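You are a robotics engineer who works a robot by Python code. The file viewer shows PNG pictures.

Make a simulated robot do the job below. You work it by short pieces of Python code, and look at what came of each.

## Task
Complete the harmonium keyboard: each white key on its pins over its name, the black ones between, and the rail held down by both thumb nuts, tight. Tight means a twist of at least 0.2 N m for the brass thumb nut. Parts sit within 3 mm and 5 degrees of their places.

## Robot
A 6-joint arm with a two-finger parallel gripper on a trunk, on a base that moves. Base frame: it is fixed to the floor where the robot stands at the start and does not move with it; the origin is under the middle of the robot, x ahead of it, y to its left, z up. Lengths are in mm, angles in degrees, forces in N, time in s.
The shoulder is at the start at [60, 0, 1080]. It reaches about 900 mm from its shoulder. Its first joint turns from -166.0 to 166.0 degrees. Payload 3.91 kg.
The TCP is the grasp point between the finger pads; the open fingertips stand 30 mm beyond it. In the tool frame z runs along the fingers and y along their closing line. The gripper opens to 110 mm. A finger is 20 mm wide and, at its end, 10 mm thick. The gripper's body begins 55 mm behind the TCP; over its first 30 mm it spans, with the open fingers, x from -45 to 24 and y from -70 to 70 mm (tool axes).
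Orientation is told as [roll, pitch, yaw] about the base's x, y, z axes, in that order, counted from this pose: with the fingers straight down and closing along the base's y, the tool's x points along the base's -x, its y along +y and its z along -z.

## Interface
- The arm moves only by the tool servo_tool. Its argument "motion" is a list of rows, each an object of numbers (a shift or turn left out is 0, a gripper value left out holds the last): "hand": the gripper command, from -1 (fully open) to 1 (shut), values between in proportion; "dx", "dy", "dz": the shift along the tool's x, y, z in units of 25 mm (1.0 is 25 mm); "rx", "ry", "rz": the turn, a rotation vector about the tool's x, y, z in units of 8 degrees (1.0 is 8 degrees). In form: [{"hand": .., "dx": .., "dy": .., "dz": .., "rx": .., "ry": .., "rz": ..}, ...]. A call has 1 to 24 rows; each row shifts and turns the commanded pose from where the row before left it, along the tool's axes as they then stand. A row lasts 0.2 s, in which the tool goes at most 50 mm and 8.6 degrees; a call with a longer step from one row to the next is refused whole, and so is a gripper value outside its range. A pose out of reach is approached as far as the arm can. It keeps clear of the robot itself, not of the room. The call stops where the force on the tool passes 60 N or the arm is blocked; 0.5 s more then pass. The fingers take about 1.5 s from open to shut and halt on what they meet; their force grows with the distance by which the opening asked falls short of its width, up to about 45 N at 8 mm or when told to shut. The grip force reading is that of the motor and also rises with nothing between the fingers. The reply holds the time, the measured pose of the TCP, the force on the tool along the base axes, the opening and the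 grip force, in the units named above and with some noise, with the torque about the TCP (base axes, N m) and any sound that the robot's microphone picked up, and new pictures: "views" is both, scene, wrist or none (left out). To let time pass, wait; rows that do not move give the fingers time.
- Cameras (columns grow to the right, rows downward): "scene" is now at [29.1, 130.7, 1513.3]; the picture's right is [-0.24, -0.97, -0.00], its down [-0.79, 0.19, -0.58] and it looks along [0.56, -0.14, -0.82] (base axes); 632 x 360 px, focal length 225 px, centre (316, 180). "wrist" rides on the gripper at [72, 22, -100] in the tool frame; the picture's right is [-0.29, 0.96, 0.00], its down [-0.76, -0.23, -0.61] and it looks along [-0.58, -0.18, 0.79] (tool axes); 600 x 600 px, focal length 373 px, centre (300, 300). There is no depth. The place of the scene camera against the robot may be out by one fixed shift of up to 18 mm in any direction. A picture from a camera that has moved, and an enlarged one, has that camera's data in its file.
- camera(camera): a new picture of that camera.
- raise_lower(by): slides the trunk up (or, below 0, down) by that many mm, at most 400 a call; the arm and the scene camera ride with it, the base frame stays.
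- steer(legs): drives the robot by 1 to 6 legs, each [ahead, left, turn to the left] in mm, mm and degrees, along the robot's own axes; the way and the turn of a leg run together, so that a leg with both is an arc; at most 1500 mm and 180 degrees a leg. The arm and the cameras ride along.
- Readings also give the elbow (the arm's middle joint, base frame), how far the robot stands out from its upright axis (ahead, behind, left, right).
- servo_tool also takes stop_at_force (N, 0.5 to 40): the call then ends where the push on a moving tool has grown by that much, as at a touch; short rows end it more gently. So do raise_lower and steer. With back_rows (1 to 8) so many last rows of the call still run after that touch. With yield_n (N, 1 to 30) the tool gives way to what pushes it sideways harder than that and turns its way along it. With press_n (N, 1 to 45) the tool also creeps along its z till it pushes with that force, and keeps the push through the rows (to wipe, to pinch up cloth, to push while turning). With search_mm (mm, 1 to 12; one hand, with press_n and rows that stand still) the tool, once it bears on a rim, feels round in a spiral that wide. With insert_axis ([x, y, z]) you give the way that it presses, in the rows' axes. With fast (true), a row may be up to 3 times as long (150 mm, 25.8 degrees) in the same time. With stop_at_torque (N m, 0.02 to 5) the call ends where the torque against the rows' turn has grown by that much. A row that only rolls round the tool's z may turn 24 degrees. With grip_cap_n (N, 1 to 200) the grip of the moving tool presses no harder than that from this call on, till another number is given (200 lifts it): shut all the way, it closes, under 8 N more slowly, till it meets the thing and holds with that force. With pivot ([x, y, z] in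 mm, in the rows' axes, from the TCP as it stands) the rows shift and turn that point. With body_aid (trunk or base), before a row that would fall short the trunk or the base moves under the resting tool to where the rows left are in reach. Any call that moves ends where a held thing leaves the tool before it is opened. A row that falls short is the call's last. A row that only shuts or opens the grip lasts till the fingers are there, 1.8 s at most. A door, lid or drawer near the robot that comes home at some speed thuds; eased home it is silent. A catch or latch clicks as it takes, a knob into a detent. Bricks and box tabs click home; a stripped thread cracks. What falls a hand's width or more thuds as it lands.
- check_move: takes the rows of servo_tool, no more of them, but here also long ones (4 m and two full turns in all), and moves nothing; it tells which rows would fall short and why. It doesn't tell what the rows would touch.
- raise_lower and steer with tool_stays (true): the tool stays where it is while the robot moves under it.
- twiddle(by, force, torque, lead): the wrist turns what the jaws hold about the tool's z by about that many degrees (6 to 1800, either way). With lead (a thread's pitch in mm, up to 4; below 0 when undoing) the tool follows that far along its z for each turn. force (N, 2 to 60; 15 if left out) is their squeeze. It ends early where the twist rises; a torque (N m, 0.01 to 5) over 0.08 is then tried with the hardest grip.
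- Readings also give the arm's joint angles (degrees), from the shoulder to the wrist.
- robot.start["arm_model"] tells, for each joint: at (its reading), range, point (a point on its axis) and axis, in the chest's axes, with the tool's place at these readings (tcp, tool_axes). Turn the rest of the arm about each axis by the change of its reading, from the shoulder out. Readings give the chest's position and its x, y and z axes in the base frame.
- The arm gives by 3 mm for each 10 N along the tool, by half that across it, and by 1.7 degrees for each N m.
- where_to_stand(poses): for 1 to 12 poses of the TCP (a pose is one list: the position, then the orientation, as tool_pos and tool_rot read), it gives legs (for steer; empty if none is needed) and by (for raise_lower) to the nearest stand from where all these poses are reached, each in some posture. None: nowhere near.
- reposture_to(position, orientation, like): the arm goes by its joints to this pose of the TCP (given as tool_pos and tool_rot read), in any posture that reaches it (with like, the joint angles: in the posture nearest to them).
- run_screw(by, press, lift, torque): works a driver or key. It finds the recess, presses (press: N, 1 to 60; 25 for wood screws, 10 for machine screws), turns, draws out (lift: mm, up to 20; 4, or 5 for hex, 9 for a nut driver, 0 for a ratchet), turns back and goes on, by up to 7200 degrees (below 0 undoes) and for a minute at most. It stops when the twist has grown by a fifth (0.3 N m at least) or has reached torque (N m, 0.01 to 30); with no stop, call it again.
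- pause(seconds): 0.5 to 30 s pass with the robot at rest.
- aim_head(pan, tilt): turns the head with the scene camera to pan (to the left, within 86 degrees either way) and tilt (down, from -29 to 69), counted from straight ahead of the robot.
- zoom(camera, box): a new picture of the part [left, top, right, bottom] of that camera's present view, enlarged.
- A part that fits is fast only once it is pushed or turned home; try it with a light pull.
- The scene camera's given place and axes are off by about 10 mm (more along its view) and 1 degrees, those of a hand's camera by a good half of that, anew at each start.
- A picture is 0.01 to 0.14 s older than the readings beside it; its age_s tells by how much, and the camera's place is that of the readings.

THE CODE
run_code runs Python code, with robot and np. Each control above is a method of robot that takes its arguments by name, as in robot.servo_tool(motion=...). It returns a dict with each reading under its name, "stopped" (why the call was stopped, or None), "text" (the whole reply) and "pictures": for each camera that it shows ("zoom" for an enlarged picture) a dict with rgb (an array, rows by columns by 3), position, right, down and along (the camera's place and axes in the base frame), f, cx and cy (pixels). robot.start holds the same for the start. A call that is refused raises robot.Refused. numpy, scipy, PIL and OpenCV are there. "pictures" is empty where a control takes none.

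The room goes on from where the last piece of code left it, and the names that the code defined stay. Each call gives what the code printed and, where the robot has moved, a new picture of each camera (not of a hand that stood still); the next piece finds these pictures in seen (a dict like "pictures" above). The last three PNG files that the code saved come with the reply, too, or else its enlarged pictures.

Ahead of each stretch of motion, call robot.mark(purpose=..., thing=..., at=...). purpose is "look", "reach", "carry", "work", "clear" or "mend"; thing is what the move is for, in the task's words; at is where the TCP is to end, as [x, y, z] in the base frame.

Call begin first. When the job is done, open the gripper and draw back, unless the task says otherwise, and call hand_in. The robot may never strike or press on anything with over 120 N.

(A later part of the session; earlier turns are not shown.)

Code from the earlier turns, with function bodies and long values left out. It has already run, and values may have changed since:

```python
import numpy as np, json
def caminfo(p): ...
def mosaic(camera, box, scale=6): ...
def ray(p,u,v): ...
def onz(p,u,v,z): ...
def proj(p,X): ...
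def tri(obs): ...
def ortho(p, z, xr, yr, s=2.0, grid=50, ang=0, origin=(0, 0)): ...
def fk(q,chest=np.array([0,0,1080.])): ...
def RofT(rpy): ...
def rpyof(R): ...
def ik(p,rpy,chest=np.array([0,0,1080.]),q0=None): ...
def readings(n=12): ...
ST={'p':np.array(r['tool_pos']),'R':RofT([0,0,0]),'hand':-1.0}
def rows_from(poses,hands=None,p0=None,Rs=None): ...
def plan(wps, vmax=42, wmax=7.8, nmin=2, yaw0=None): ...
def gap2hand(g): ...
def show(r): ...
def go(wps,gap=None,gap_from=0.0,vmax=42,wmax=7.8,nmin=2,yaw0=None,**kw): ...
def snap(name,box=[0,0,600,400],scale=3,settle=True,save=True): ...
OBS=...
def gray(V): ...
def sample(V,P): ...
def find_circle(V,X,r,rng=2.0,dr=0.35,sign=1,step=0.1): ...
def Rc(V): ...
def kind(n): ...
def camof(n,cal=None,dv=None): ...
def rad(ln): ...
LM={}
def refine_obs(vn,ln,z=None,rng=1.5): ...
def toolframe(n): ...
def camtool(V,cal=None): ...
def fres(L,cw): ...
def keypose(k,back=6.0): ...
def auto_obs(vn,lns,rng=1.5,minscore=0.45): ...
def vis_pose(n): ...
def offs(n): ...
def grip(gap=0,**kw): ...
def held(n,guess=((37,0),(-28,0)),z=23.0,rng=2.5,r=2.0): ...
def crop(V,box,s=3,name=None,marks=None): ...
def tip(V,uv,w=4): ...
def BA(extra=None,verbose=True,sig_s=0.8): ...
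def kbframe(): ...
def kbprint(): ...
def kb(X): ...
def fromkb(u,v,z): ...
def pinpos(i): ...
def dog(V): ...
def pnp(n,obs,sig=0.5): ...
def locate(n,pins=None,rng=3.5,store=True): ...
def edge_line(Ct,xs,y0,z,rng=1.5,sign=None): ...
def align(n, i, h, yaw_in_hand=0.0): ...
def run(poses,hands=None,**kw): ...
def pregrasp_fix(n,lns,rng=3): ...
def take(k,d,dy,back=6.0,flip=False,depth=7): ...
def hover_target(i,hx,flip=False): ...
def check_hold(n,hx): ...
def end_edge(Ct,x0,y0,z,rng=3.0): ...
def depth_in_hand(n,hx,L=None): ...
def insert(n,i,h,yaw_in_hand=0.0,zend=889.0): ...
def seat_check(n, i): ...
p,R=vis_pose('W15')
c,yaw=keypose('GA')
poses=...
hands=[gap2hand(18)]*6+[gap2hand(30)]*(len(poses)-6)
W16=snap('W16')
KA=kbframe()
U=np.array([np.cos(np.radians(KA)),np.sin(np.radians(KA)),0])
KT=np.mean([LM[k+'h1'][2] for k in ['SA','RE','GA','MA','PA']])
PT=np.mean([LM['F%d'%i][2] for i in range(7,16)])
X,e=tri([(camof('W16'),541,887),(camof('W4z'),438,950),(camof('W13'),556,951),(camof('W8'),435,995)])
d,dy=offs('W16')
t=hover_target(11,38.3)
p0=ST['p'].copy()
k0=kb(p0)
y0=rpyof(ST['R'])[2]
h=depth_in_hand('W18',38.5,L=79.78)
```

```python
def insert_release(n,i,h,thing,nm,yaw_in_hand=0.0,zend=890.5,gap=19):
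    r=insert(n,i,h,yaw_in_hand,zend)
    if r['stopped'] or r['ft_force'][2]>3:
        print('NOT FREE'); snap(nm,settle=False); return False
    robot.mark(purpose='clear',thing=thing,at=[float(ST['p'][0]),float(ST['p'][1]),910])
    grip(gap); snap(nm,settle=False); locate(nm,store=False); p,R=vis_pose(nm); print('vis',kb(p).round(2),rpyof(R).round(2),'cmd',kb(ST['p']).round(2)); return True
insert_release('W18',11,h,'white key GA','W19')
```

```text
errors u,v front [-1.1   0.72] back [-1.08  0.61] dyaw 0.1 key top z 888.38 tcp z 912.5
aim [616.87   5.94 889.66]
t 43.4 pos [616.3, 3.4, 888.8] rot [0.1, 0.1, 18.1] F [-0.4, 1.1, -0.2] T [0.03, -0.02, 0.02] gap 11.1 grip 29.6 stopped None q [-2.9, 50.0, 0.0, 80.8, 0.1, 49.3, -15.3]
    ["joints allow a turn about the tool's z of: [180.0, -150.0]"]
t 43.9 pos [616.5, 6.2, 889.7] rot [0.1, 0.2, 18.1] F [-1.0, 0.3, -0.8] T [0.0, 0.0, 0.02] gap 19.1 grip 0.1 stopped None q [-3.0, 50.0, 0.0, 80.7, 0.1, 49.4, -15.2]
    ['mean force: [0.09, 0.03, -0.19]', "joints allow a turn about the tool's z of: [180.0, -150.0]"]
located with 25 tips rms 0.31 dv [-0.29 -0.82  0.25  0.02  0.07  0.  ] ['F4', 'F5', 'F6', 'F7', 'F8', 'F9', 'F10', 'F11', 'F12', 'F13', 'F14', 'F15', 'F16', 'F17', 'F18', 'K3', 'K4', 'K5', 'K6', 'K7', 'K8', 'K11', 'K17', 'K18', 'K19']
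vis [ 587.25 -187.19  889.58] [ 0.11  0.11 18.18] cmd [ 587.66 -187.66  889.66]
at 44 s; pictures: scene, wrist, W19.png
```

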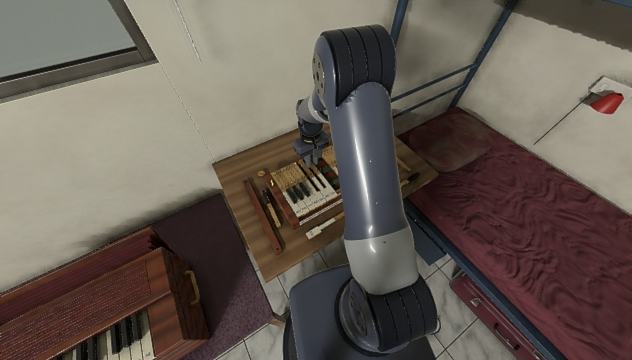

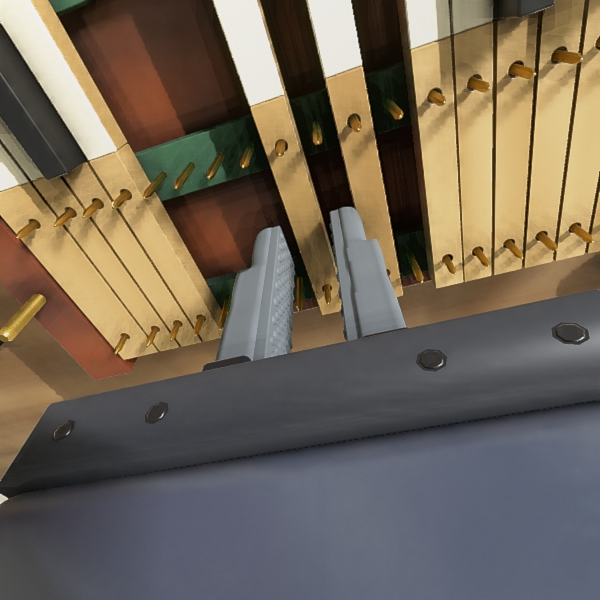

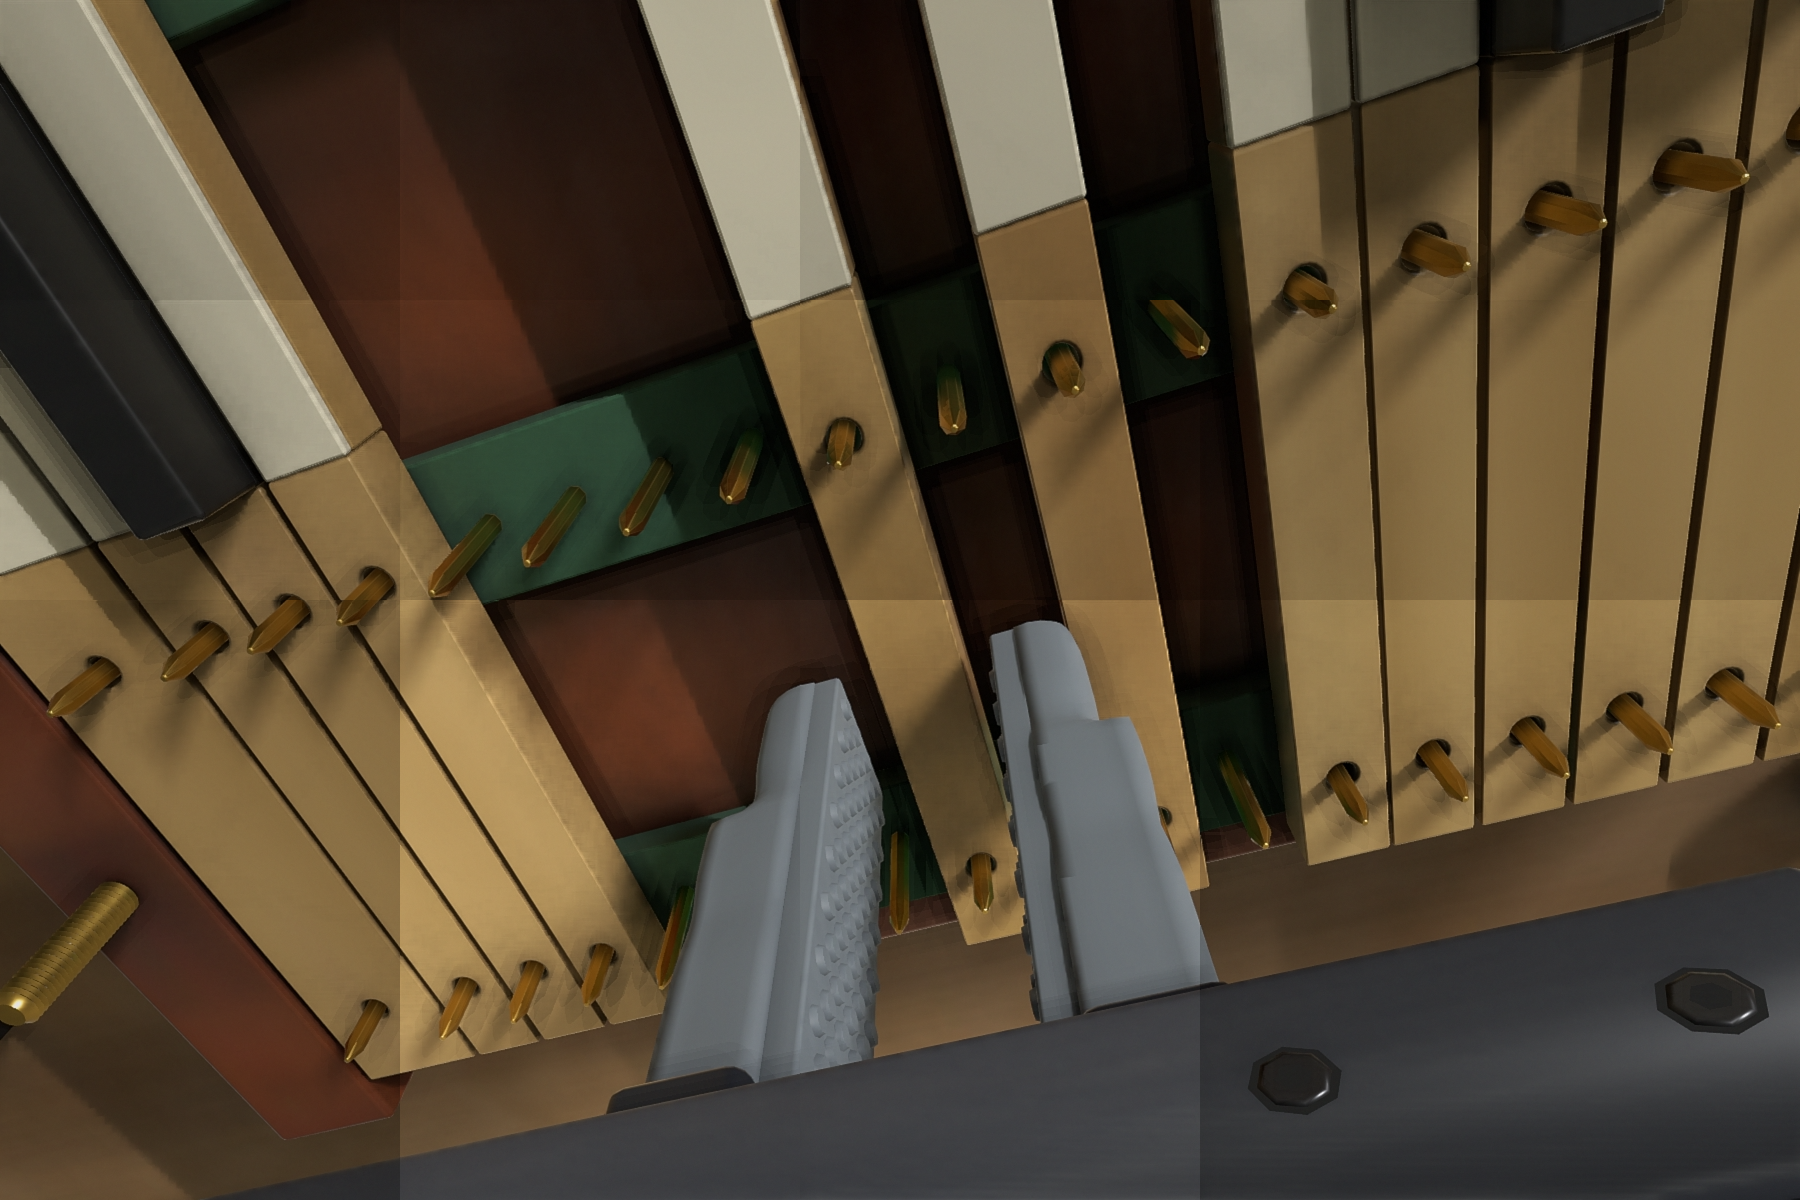

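```python
def insert(n,i,h,yaw_in_hand=0.0,zend=890.2):
    d,dyaw,pv=align(n,i,h,yaw_in_hand)
    y=rpyof(ST['R'])[2]+dyaw; p0=ST['p']+d; D=p0[2]-zend
    poses=[(p0+[0,0,-dz],RofT([0,0,y])) for dz in [1.5,4,8,12.5,16.5,D-2,D]]
    return run(poses,stop_at_force=7)
c,yaw=keypose('MA');print(c,yaw,kb(c))
robot.mark(purpose='reach',thing='white key MA',at=[float(c[0]),float(c[1]),float(KT+23)])
p0=ST['p'].copy();k0=kb(p0);k1=kb(c)
r=go([[*fromkb(k0[0],k0[1]-4,p0[2]+24),KA],[*fromkb(k0[0]-2,-290,935),16],[*fromkb(k1[0]+4,k1[1]+30,920),yaw+1],[c[0],c[1],872,yaw]],gap=30,gap_from=0.2)
W20=snap('W20')
d,dy=pregrasp_fix('W20',['MAh1','MAh2'])
```

```text
[ 671.92738207 -257.11946413  811.78619734] 11.365649701674583 [ 557.51408322 -454.72505167  811.78619734]
rows 10 aim [ 671.93 -257.12  872.  ] [ 0.    0.   11.37]
t 46.9 pos [672.3, -257.6, 871.2] rot [0.1, 0.0, 11.5] F [-1.0, -0.4, -0.5] T [0.02, -0.02, 0.01] gap 29.9 grip 0.2 stopped None q [23.4, 64.7, 0.0, 53.5, 0.2, 61.8, -34.9]
    ["joints allow a turn about the tool's z of: [200.0, -130.0]"]
rest [672.3, -257.6, 871.2] [0.1, 0.0, 11.5] gap 29.9 err [ 0.37 -0.48 -0.8 ] ['mean force: [-0.33, 0.16, -0.06]']
MAh1 score 0.95 shift [-0.83  0.4 ] px [850. 378.]
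MAh2 score 1.0 shift [-1.26  0.34] px [969. 766.]
dv [ 0.52 -0.31  1.   -0.01 -0.03 -0.01] {'MAh1': np.float64(0.03), 'MAh2': np.float64(0.07)}
cmd-vis [ 0.15 -0.26 -0.25] -0.12
at 47 s; pictures: scene, wrist, W20.png
```

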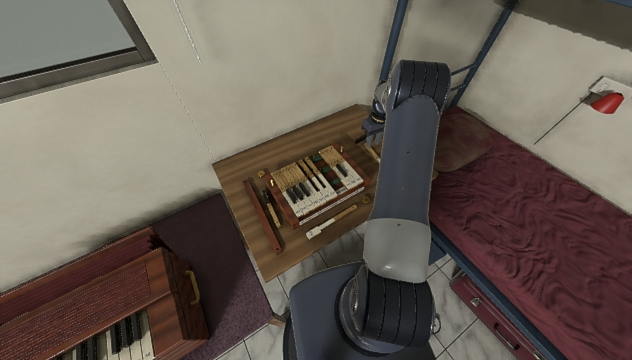

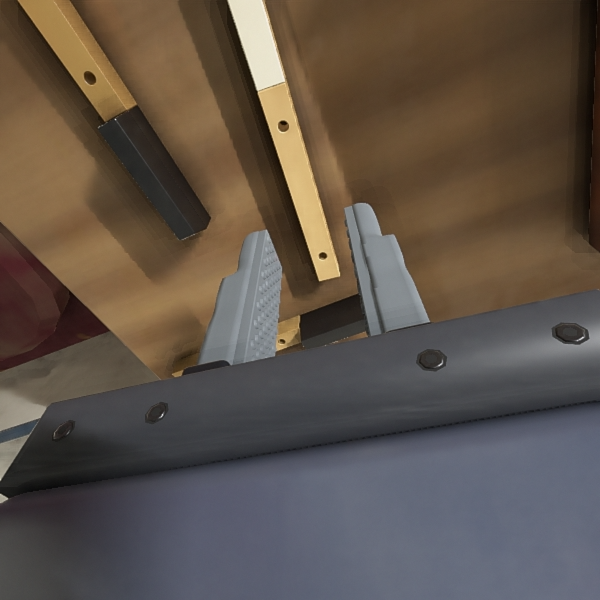

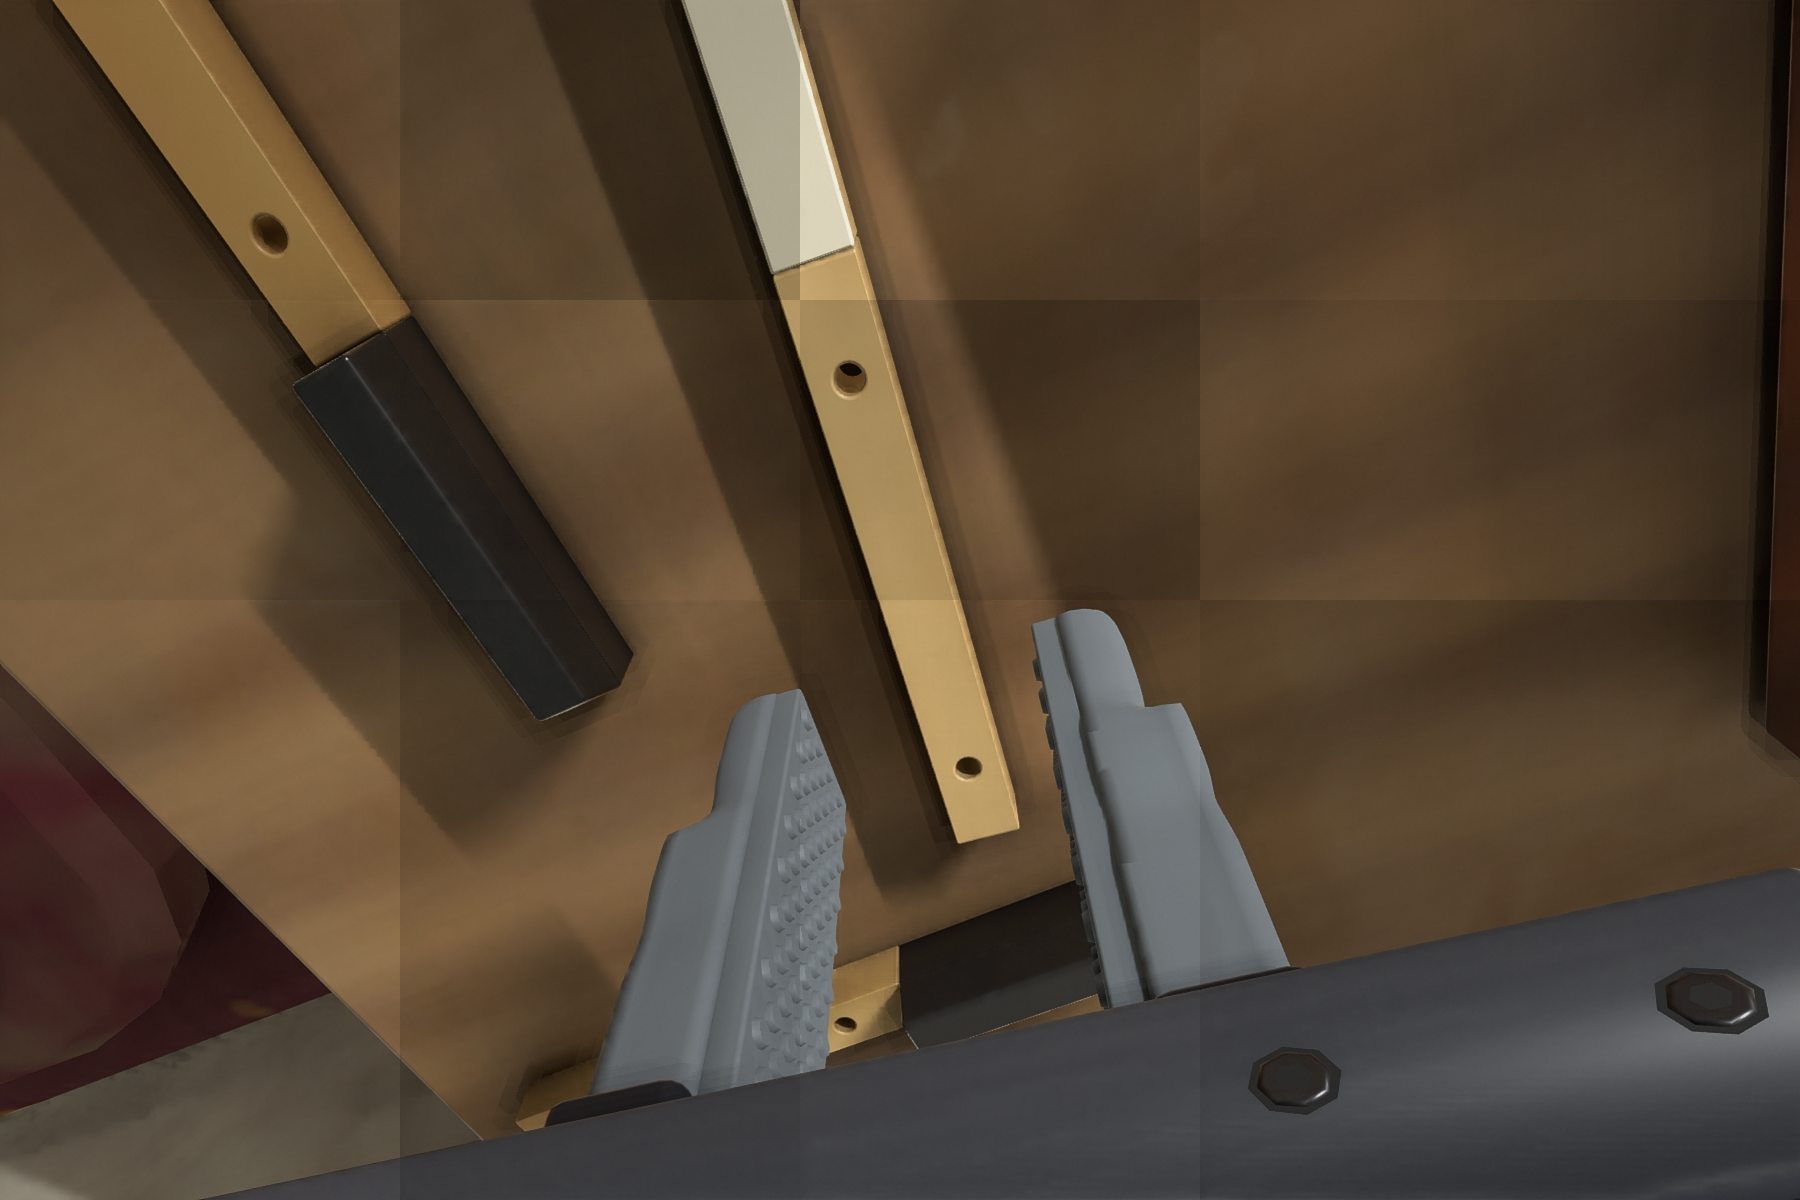

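```python
d[2]=0.0
r=take('MA',d,dy)
W21=snap('W21',box=[150,0,450,400],settle=False,save=False)
h=depth_in_hand('W21',38.5,L=79.78)
assert 9.5<r['finger_gap']<12.5 and abs(h[1])<0.8 and abs(h[2]-23)<2.5
t=hover_target(12,h[0])
robot.mark(purpose='carry',thing='white key MA',at=[float(t[0]),float(t[1]),890])
p0=ST['p'].copy();k0=kb(p0);y0=rpyof(ST['R'])[2]
r=go([[p0[0],p0[1],p0[2]+35,y0],[*fromkb(k0[0]+5,-410,910),y0+2],[*fromkb(575,-320,940),16],[*fromkb(585,-225,928),KA],[*t,KA]],vmax=36)
W22=snap('W22')
o=locate('W22');check_hold('W22',38.5);h=depth_in_hand('W22',38.5,L=79.78);_=align('W22',12,h)
```

```text
aim [ 672.08 -257.38  834.78]
t 49.3 pos [669.5, -257.3, 837.3] rot [0.1, 0.0, 11.5] F [-0.2, 0.1, 0.3] T [0.04, -0.05, -0.04] gap 10.7 grip 19.8 stopped None q [23.4, 68.1, 0.0, 53.6, 0.2, 58.3, -35.0]
    ['mean force: [-0.14, -0.19, -0.12]', "joints allow a turn about the tool's z of: [200.0, -130.0]"]
W21 hole [37.7   0.36 23.  ] to end 78.89 6.45 to cap 15.01
  hole in hand [37.3   0.16 24.46]
rows 11 aim [618.72  -6.32 911.16] [ 0.    0.   18.26]
t 52.0 pos [618.2, -5.0, 910.8] rot [-0.3, -0.1, 18.4] F [-0.2, -0.5, -1.1] T [0.0, 0.01, -0.01] gap 10.5 grip 24.8 stopped None q [-1.7, 47.7, 0.0, 80.4, -0.2, 51.7, -16.6]
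    ["joints allow a turn about the tool's z of: [190.0, -150.0]"]
rest [617.7, -4.5, 911.1] [-0.3, 0.0, 18.4] gap 10.5 err [-1.02  1.82 -0.06] ['mean force: [-0.16, -0.2, -0.39]']
located with 23 tips rms 0.33 dv [-0.33 -0.47  0.44  0.03 -0.05 -0.09] ['F4', 'F5', 'F6', 'F7', 'F8', 'F9', 'F10', 'F11', 'F15', 'F16', 'F17', 'F18', 'K3', 'K4', 'K5', 'K6', 'K7', 'K8', 'K9', 'K10', 'K17', 'K18', 'K19']
held hole [37.7   0.39 23.  ] 1.15
edge [-5.38 -5.4  -5.48 -5.52 -5.42 -5.42 -5.46 -5.44 -5.46 -5.46 -5.48 -5.5
 -5.4 ]
W22 hole [37.7   0.39 23.  ] to end 78.92 3.98 to cap 14.98
  hole in hand [37.32  0.2  24.41]
errors u,v front [-0.11  1.08] back [-0.12  1.38] dyaw -0.24 key top z 887.01 tcp z 911.51
at 52 s; pictures: scene, wrist, W22.png
```

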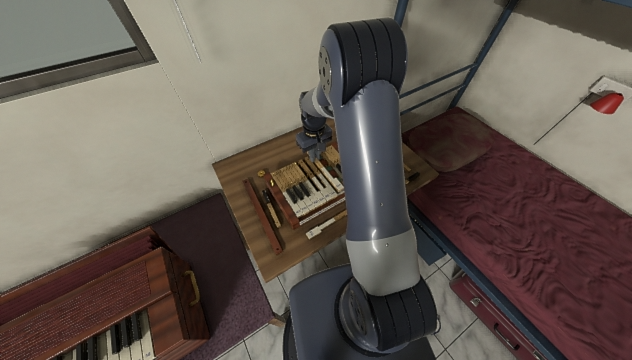

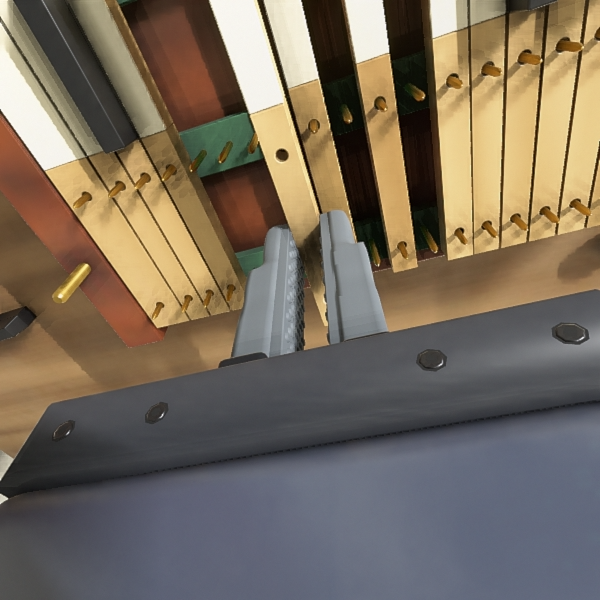

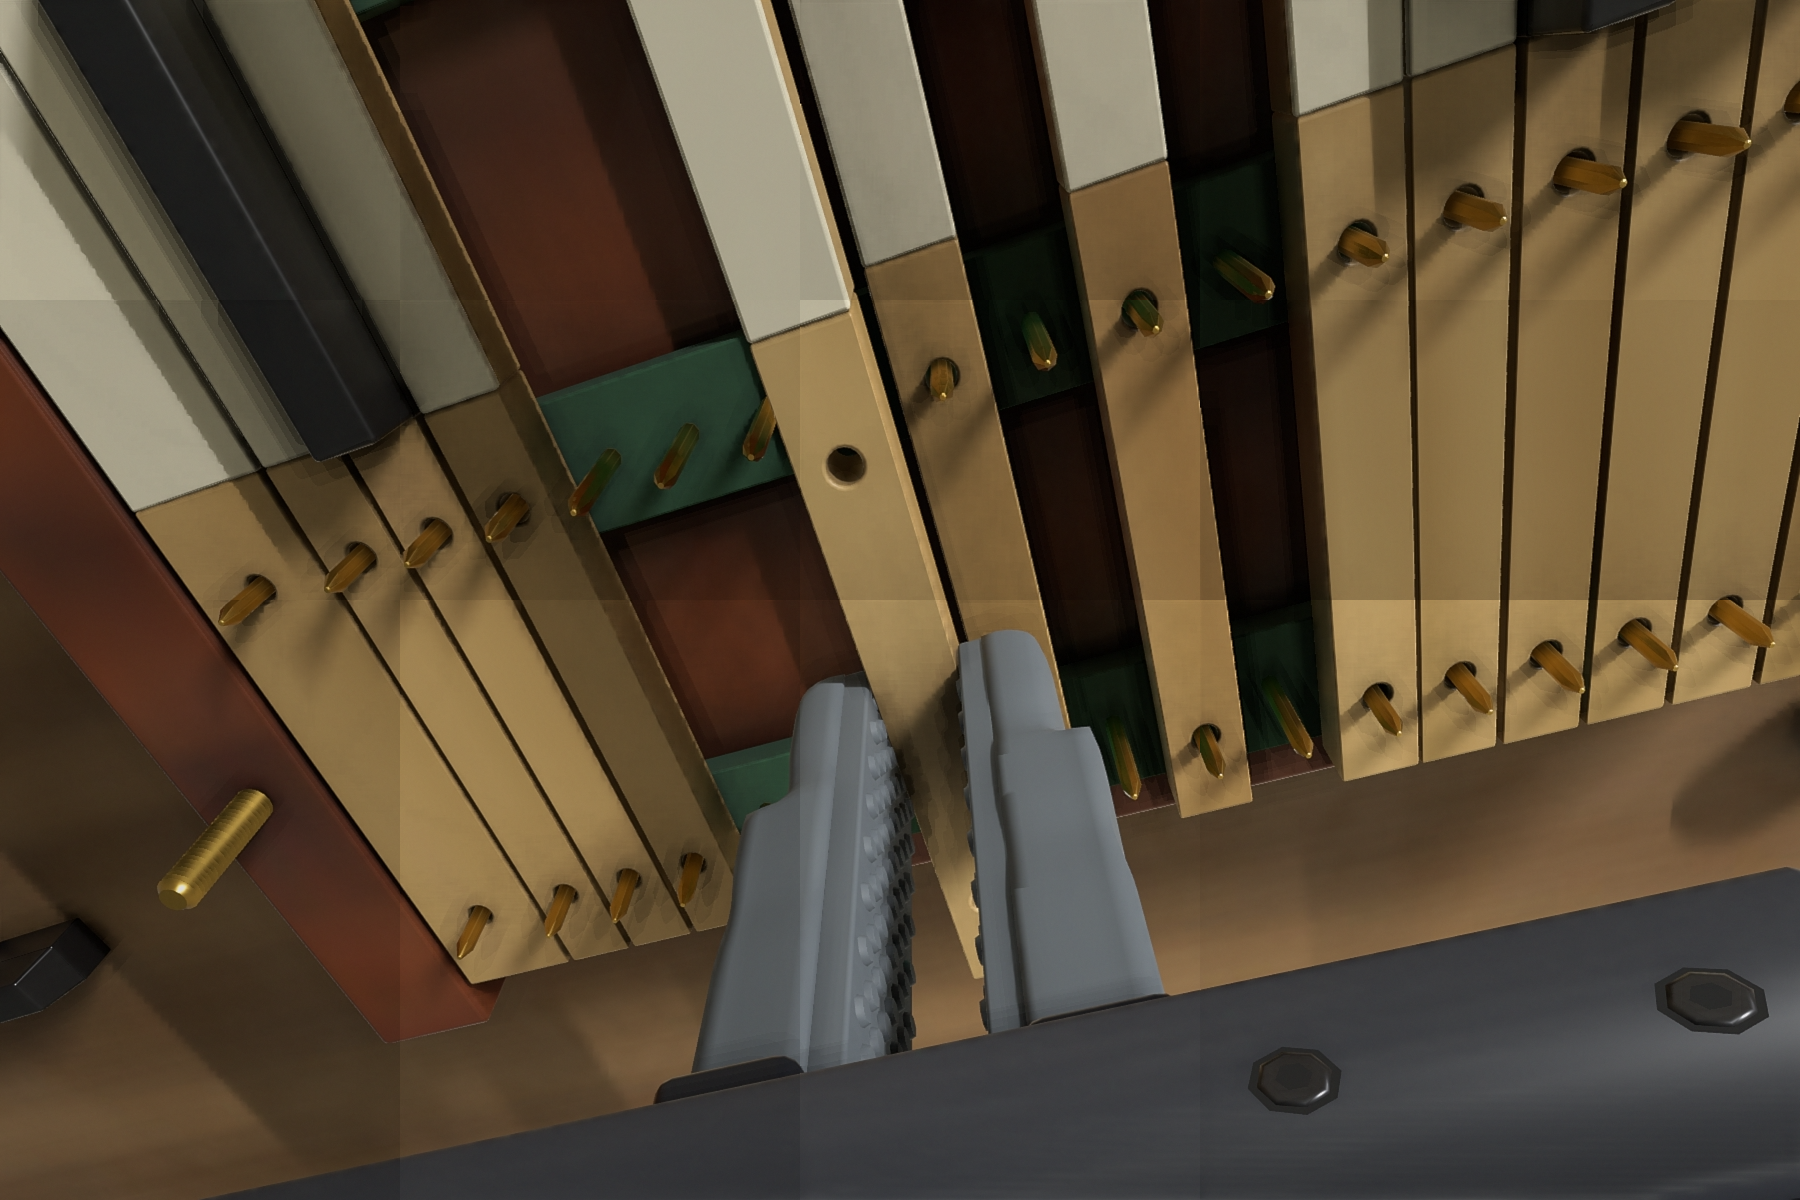

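```python
insert_release('W22',12,h,'white key MA','W23')
```

```text
errors u,v front [-0.11  1.08] back [-0.12  1.38] dyaw -0.24 key top z 887.01 tcp z 911.51
aim [619.22  -7.47 890.5 ]
t 54.5 pos [618.6, -8.4, 890.8] rot [0.0, 0.0, 18.2] F [1.0, -0.1, -0.2] T [0.02, -0.03, 0.0] gap 10.5 grip 24.5 stopped None q [-1.5, 49.9, 0.0, 80.4, 0.1, 49.6, -16.7]
    ["joints allow a turn about the tool's z of: [190.0, -150.0]"]
t 55.7 pos [618.4, -7.5, 891.0] rot [0.0, 0.1, 18.2] F [-0.9, 0.7, -0.8] T [0.01, 0.02, 0.0] gap 19.6 grip 0.1 stopped None q [-1.4, 49.9, 0.0, 80.5, 0.0, 49.6, -16.7]
    ['mean force: [-0.22, -0.06, -0.18]', "joints allow a turn about the tool's z of: [190.0, -150.0]"]
located with 24 tips rms 0.29 dv [-0.65 -0.12  2.84 -0.06 -0.05  0.03] ['F5', 'F6', 'F7', 'F8', 'F9', 'F10', 'F11', 'F12', 'F13', 'F14', 'F15', 'F16', 'F17', 'F18', 'K4', 'K5', 'K6', 'K7', 'K8', 'K9', 'K12', 'K13', 'K18', 'K19']
vis [ 584.62 -200.21  891.25] [ 0.06  0.05 18.23] cmd [ 585.69 -201.13  890.5 ]
at 56 s; pictures: scene, wrist, W23.png
```

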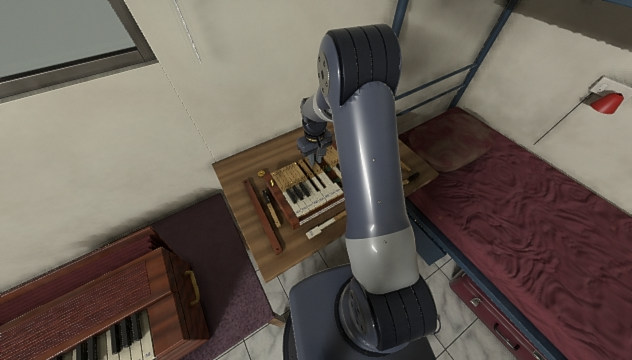

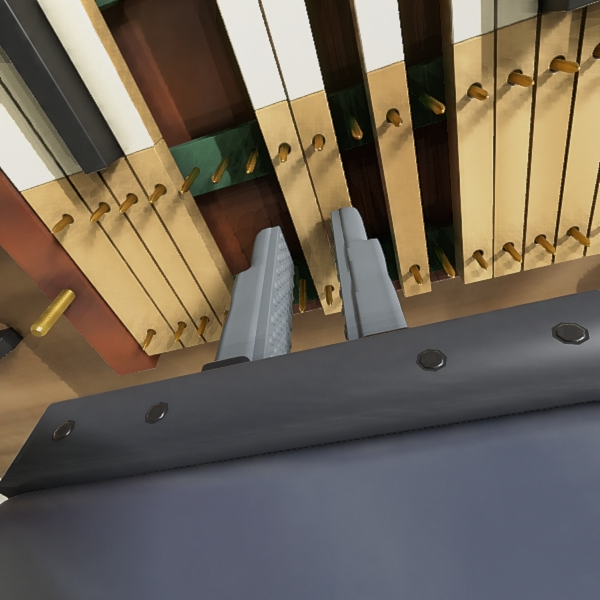

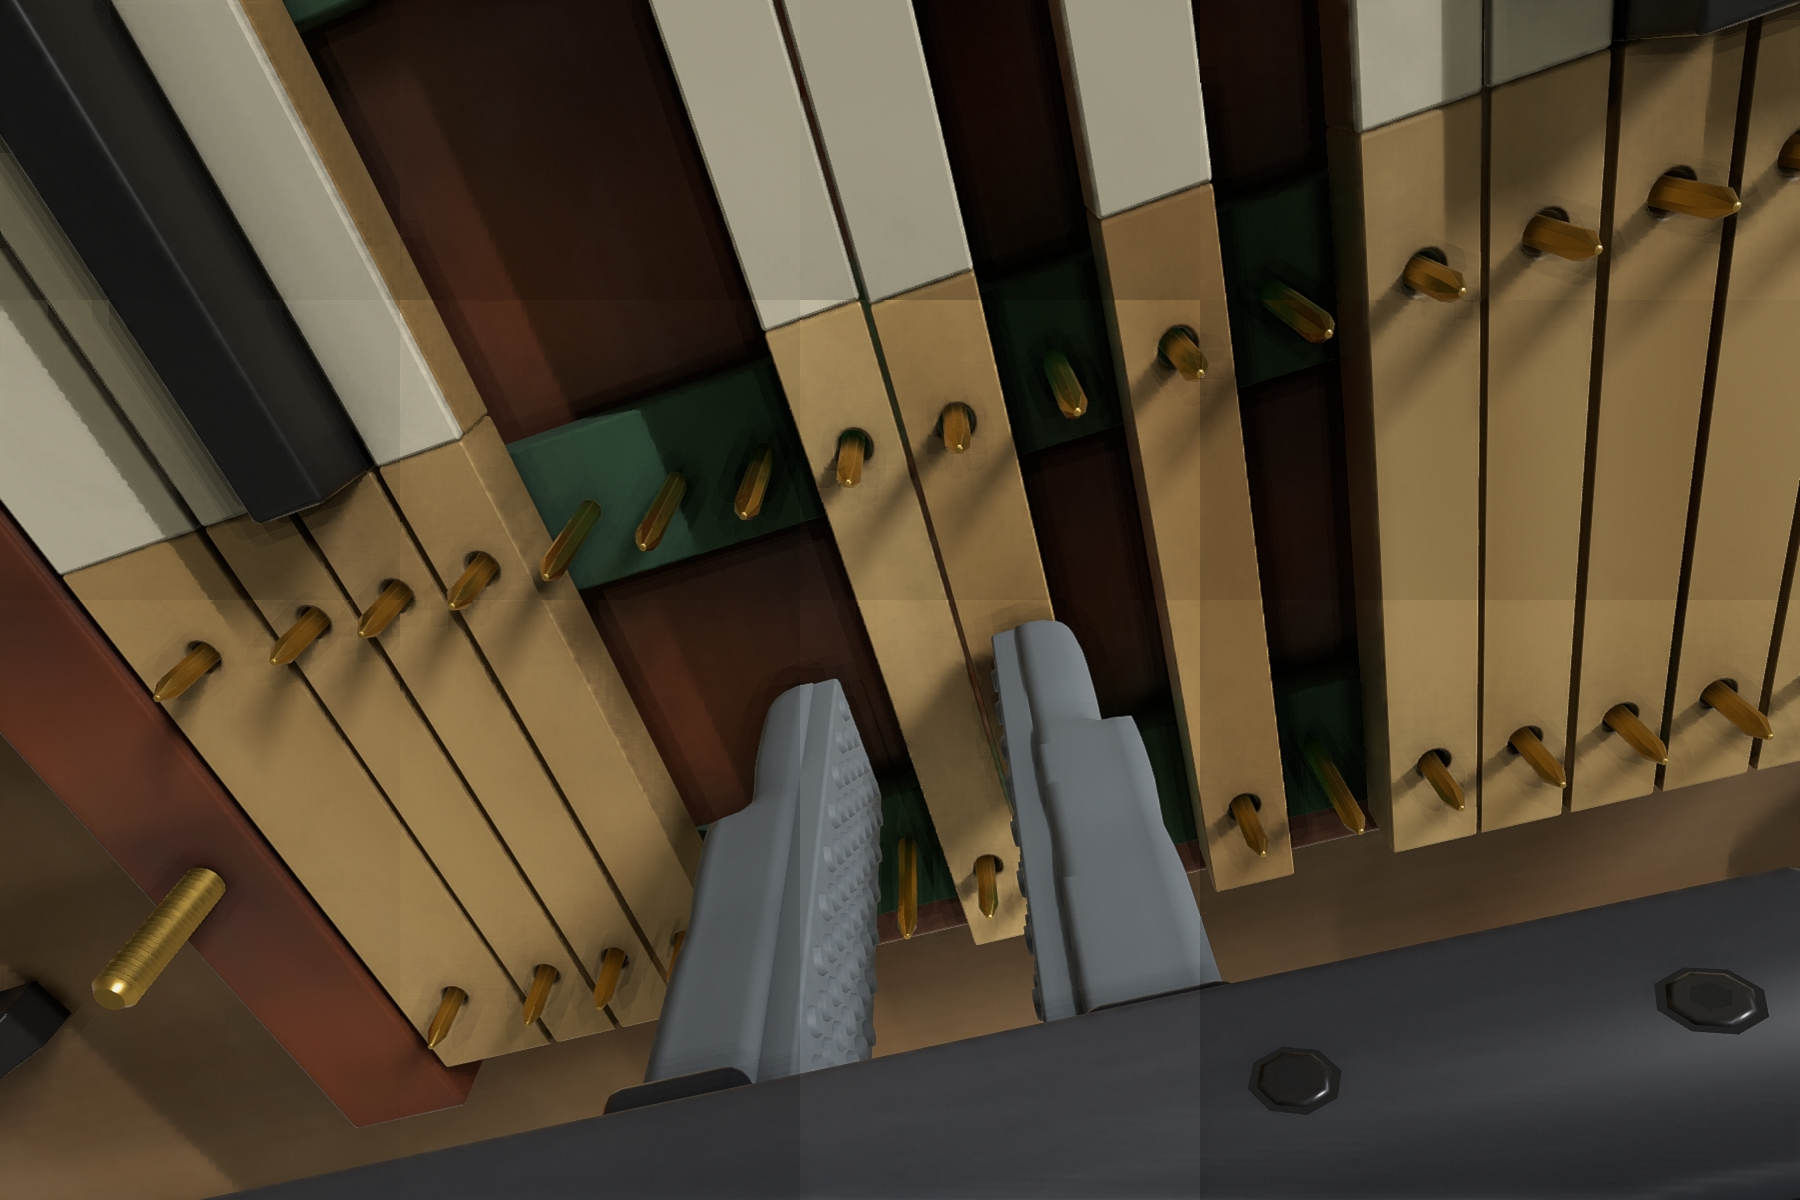

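```python
X,e=tri([(camof('M1'),598,766),(camof('M0'),552,690)]);print('label top left',kb(X).round(1),e)
X,e=tri([(camof('M1'),985,548),(camof('W3'),914,498)]);print('label top right',kb(X).round(1),e)
X,e=tri([(camof('M1'),984,563),(camof('W3'),915,475)]);print('label bottom right',kb(X).round(1),e)
c,yaw=keypose('PA');print(c,yaw,kb(c))
assert X@U-kb(c)[0]>33
robot.mark(purpose='reach',thing='white key PA',at=[float(c[0]),float(c[1]),float(KT+23)])
p0=ST['p'].copy();k0=kb(p0);k1=kb(c)
r=go([[*fromkb(k0[0]-2,k0[1],p0[2]+26),KA-2],[*fromkb(490,-200,930),-27],[*fromkb(k1[0]+6,k1[1],912),yaw+5],[c[0],c[1],872,yaw]],gap=25,gap_from=0.2)
W24=snap('W24')
d,dy=pregrasp_fix('W24',['PAh1','PAh2'])
```

```text
label top left [421.8 -41.8 824.6] [0.08, 0.08]
label top right [ 418.2 -303.8  834. ] [0.6, 0.6]
label bottom right [ 414.4 -301.7  824.8] [0.23, 0.23]
[423.29470803 -72.14096939 811.78349548] -70.46418313970915 [ 379.36898244 -201.15144661  811.78349548]
rows 14 aim [423.29 -72.14 872.  ] [  0.     0.   -70.46]
t 58.9 pos [422.2, -73.4, 872.3] rot [-0.1, 0.3, -70.5] F [0.4, -0.6, -0.3] T [0.03, 0.05, 0.04] gap 24.6 grip 0.1 stopped None q [10.2, 35.5, 0.0, 119.1, 0.4, 25.6, 60.0]
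    ["joints allow a turn about the tool's z of: [110.0, -230.0]"]
rest [422.2, -73.4, 872.7] [-0.1, 0.2, -70.4] gap 24.6 err [-1.09 -1.26  0.7 ] ['mean force: [0.2, -0.31, -0.23]']
PAh1 score 1.04 shift [ 1.34 -0.63] px [870. 374.]
PAh2 score 1.01 shift [ 1.26 -0.34] px [985. 763.]
dv [-1.25  0.78  0.73  0.    0.02 -0.02] {'PAh1': np.float64(0.06), 'PAh2': np.float64(0.07)}
cmd-vis [ 1.99  0.41 -1.22] -0.11
at 59 s; pictures: scene, wrist, W24.png
```

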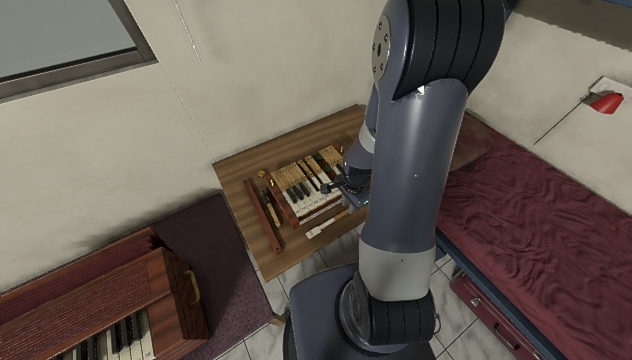

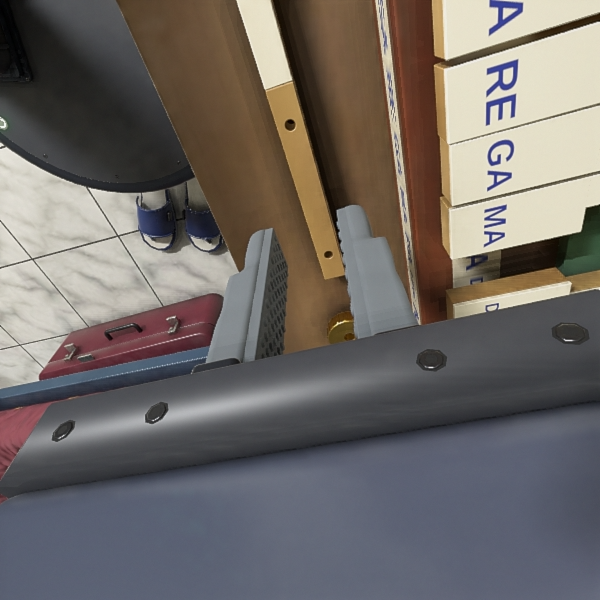

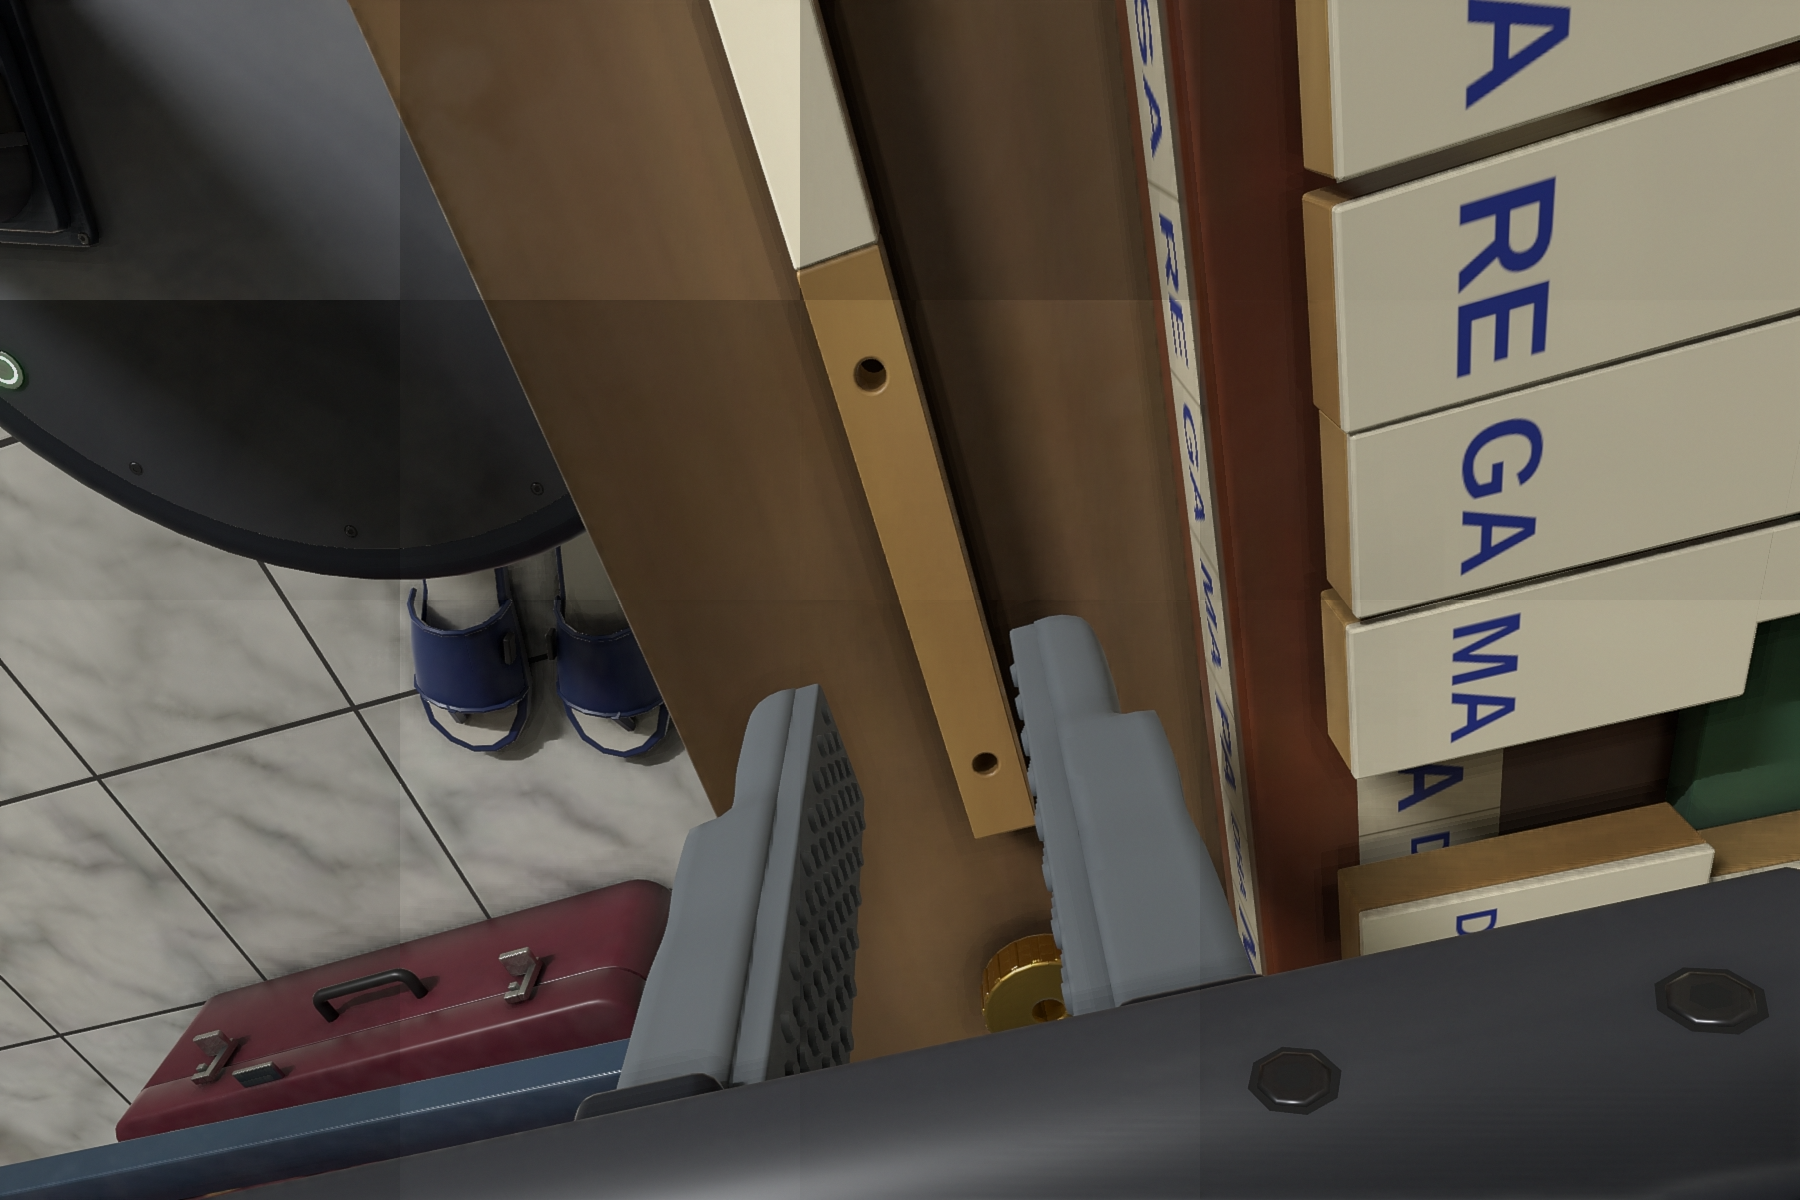

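```python
C=camof('W24')
for nm,uv in dict(SA_r=(1337,179),RE_l=(1334,205),RE_r=(1347,432),GA_r=(1358,617),MA_l=(1348,625),MA_r=(1356,779),MA_r2=(1744,693),DHA_l=(1360,911),DHA_l2=(1712,846)).items(): print(nm,kb(onz(C,*uv,858.3)).round(2))
d[2]=-0.3; d[:2]*=0.8
r=take('PA',d,dy)
W25=snap('W25',box=[150,0,450,400],settle=False)
h=depth_in_hand('W25',38.5,L=79.78)
```

```text
SA_r [ 428.49 -148.66  858.3 ]
RE_l [ 428.15 -150.67  858.3 ]
RE_r [ 428.63 -171.55  858.3 ]
GA_r [ 429.16 -192.61  858.3 ]
MA_l [ 428.03 -193.3   858.3 ]
MA_r [ 428.32 -214.7   858.3 ]
MA_r2 [ 473.  -214.5  858.3]
DHA_l [ 428.24 -236.56  858.3 ]
DHA_l2 [ 472.82 -237.4   858.3 ]
aim [424.89 -71.81 834.48]
t 61.3 pos [424.3, -73.3, 834.0] rot [0.1, -0.1, -70.4] F [-0.9, 0.3, 0.8] T [0.0, 0.01, -0.02] gap 10.4 grip 28.6 stopped None q [10.0, 42.8, 0.0, 118.3, 0.2, 18.8, 60.3]
    ['mean force: [-0.21, -0.08, -0.07]', "joints allow a turn about the tool's z of: [110.0, -230.0]"]
W25 hole [38.77 -0.3  23.  ] to end 79.97 3.11 to cap 15.13
  hole in hand [38.85 -0.26 22.69]
at 61 s; pictures: scene, wrist, W25.png
```

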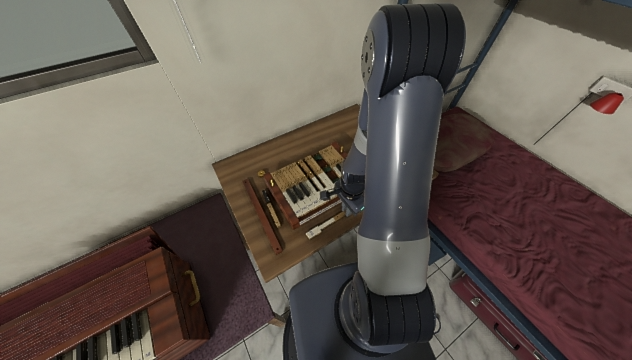

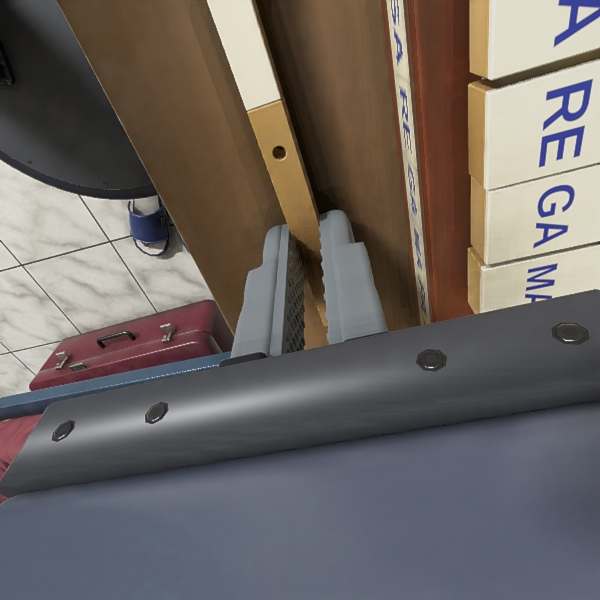

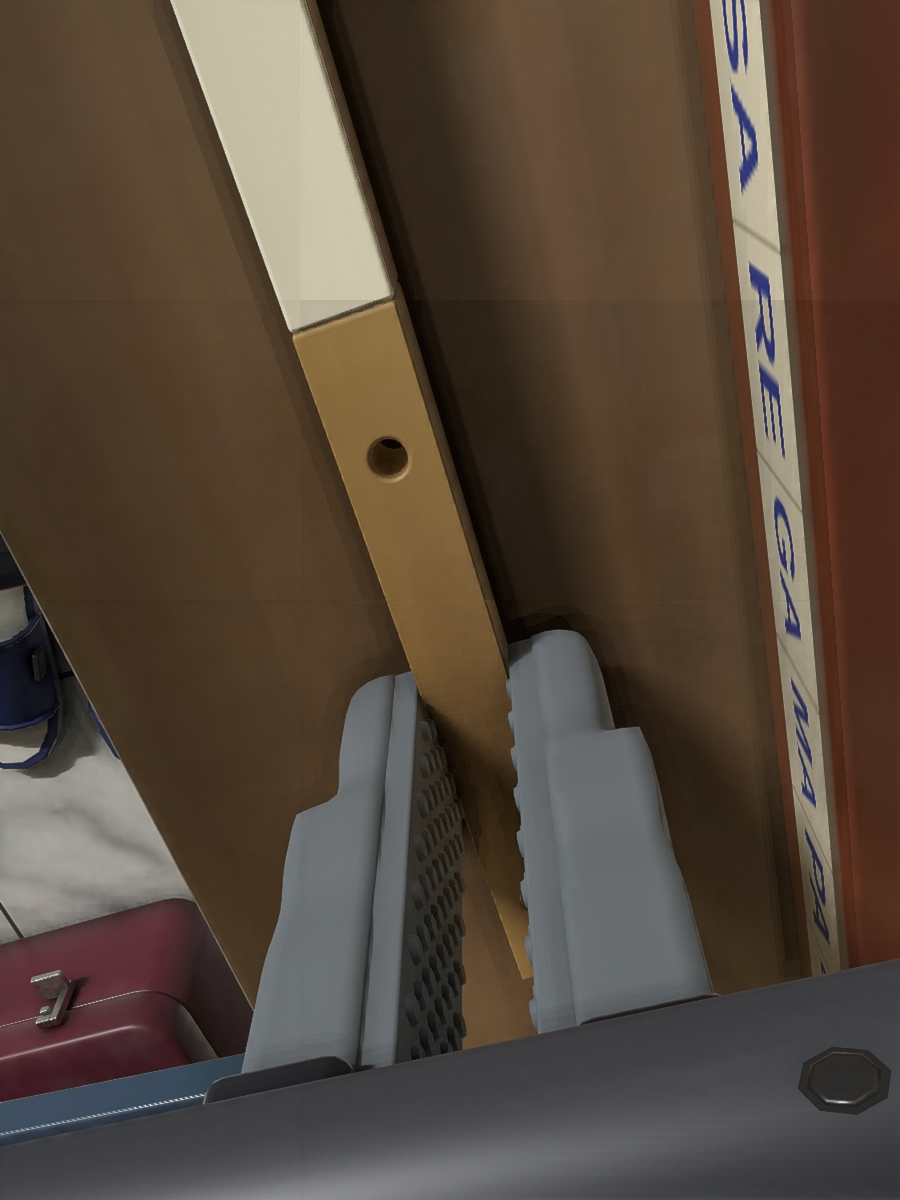

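```python
t=hover_target(14,h[0])
robot.mark(purpose='carry',thing='white key PA',at=[float(t[0]),float(t[1]),890])
p0=ST['p'].copy();k0=kb(p0);y0=rpyof(ST['R'])[2]
r=go([[p0[0],p0[1],p0[2]+50,y0],[*fromkb(k0[0]+20,k0[1]-2,922),y0+10],[*fromkb(490,-215,938),-25],[*fromkb(577,-225,928),KA-4],[*t,KA]],vmax=36)
W26=snap('W26')
o=locate('W26');check_hold('W26',38.8);h=depth_in_hand('W26',38.8,L=79.78);_=align('W26',14,h)
```

```text
rows 15 aim [628.07 -29.69 911.16] [ 0.    0.   18.26]
t 64.8 pos [626.9, -31.8, 911.6] rot [0.2, 0.0, 18.2] F [0.5, -0.3, 0.5] T [0.02, 0.0, -0.01] gap 10.4 grip 28.9 stopped None q [1.3, 48.7, 0.0, 78.1, 0.3, 53.1, -19.6]
    ["joints allow a turn about the tool's z of: [190.0, -150.0]"]
rest [626.7, -32.2, 911.7] [0.2, -0.1, 18.1] gap 10.4 err [-1.37 -2.51  0.54] ['mean force: [-0.1, -0.12, -0.1]']
located with 18 tips rms 0.32 dv [-0.41  0.51  0.53 -0.01 -0.02 -0.02] ['F6', 'F7', 'F8', 'F9', 'F10', 'F11', 'F12', 'F13', 'F18', 'K5', 'K6', 'K7', 'K8', 'K9', 'K10', 'K11', 'K12', 'K19']
held hole [38.72  0.17 23.  ] 0.99
edge [-5.62 -5.74 -5.8  -5.6  -5.68 -5.68 -5.72 -5.72 -5.76 -5.76 -5.76 -5.74
 -5.74]
W26 hole [38.72  0.17 23.  ] to end 79.91 1.44 to cap 15.13
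  hole in hand [38.78  0.2  22.79]
errors u,v front [-0.47  0.11] back [-0.44 -0.  ] dyaw 0.1 key top z 888.77 tcp z 911.68
at 65 s; pictures: scene, wrist, W26.png
```

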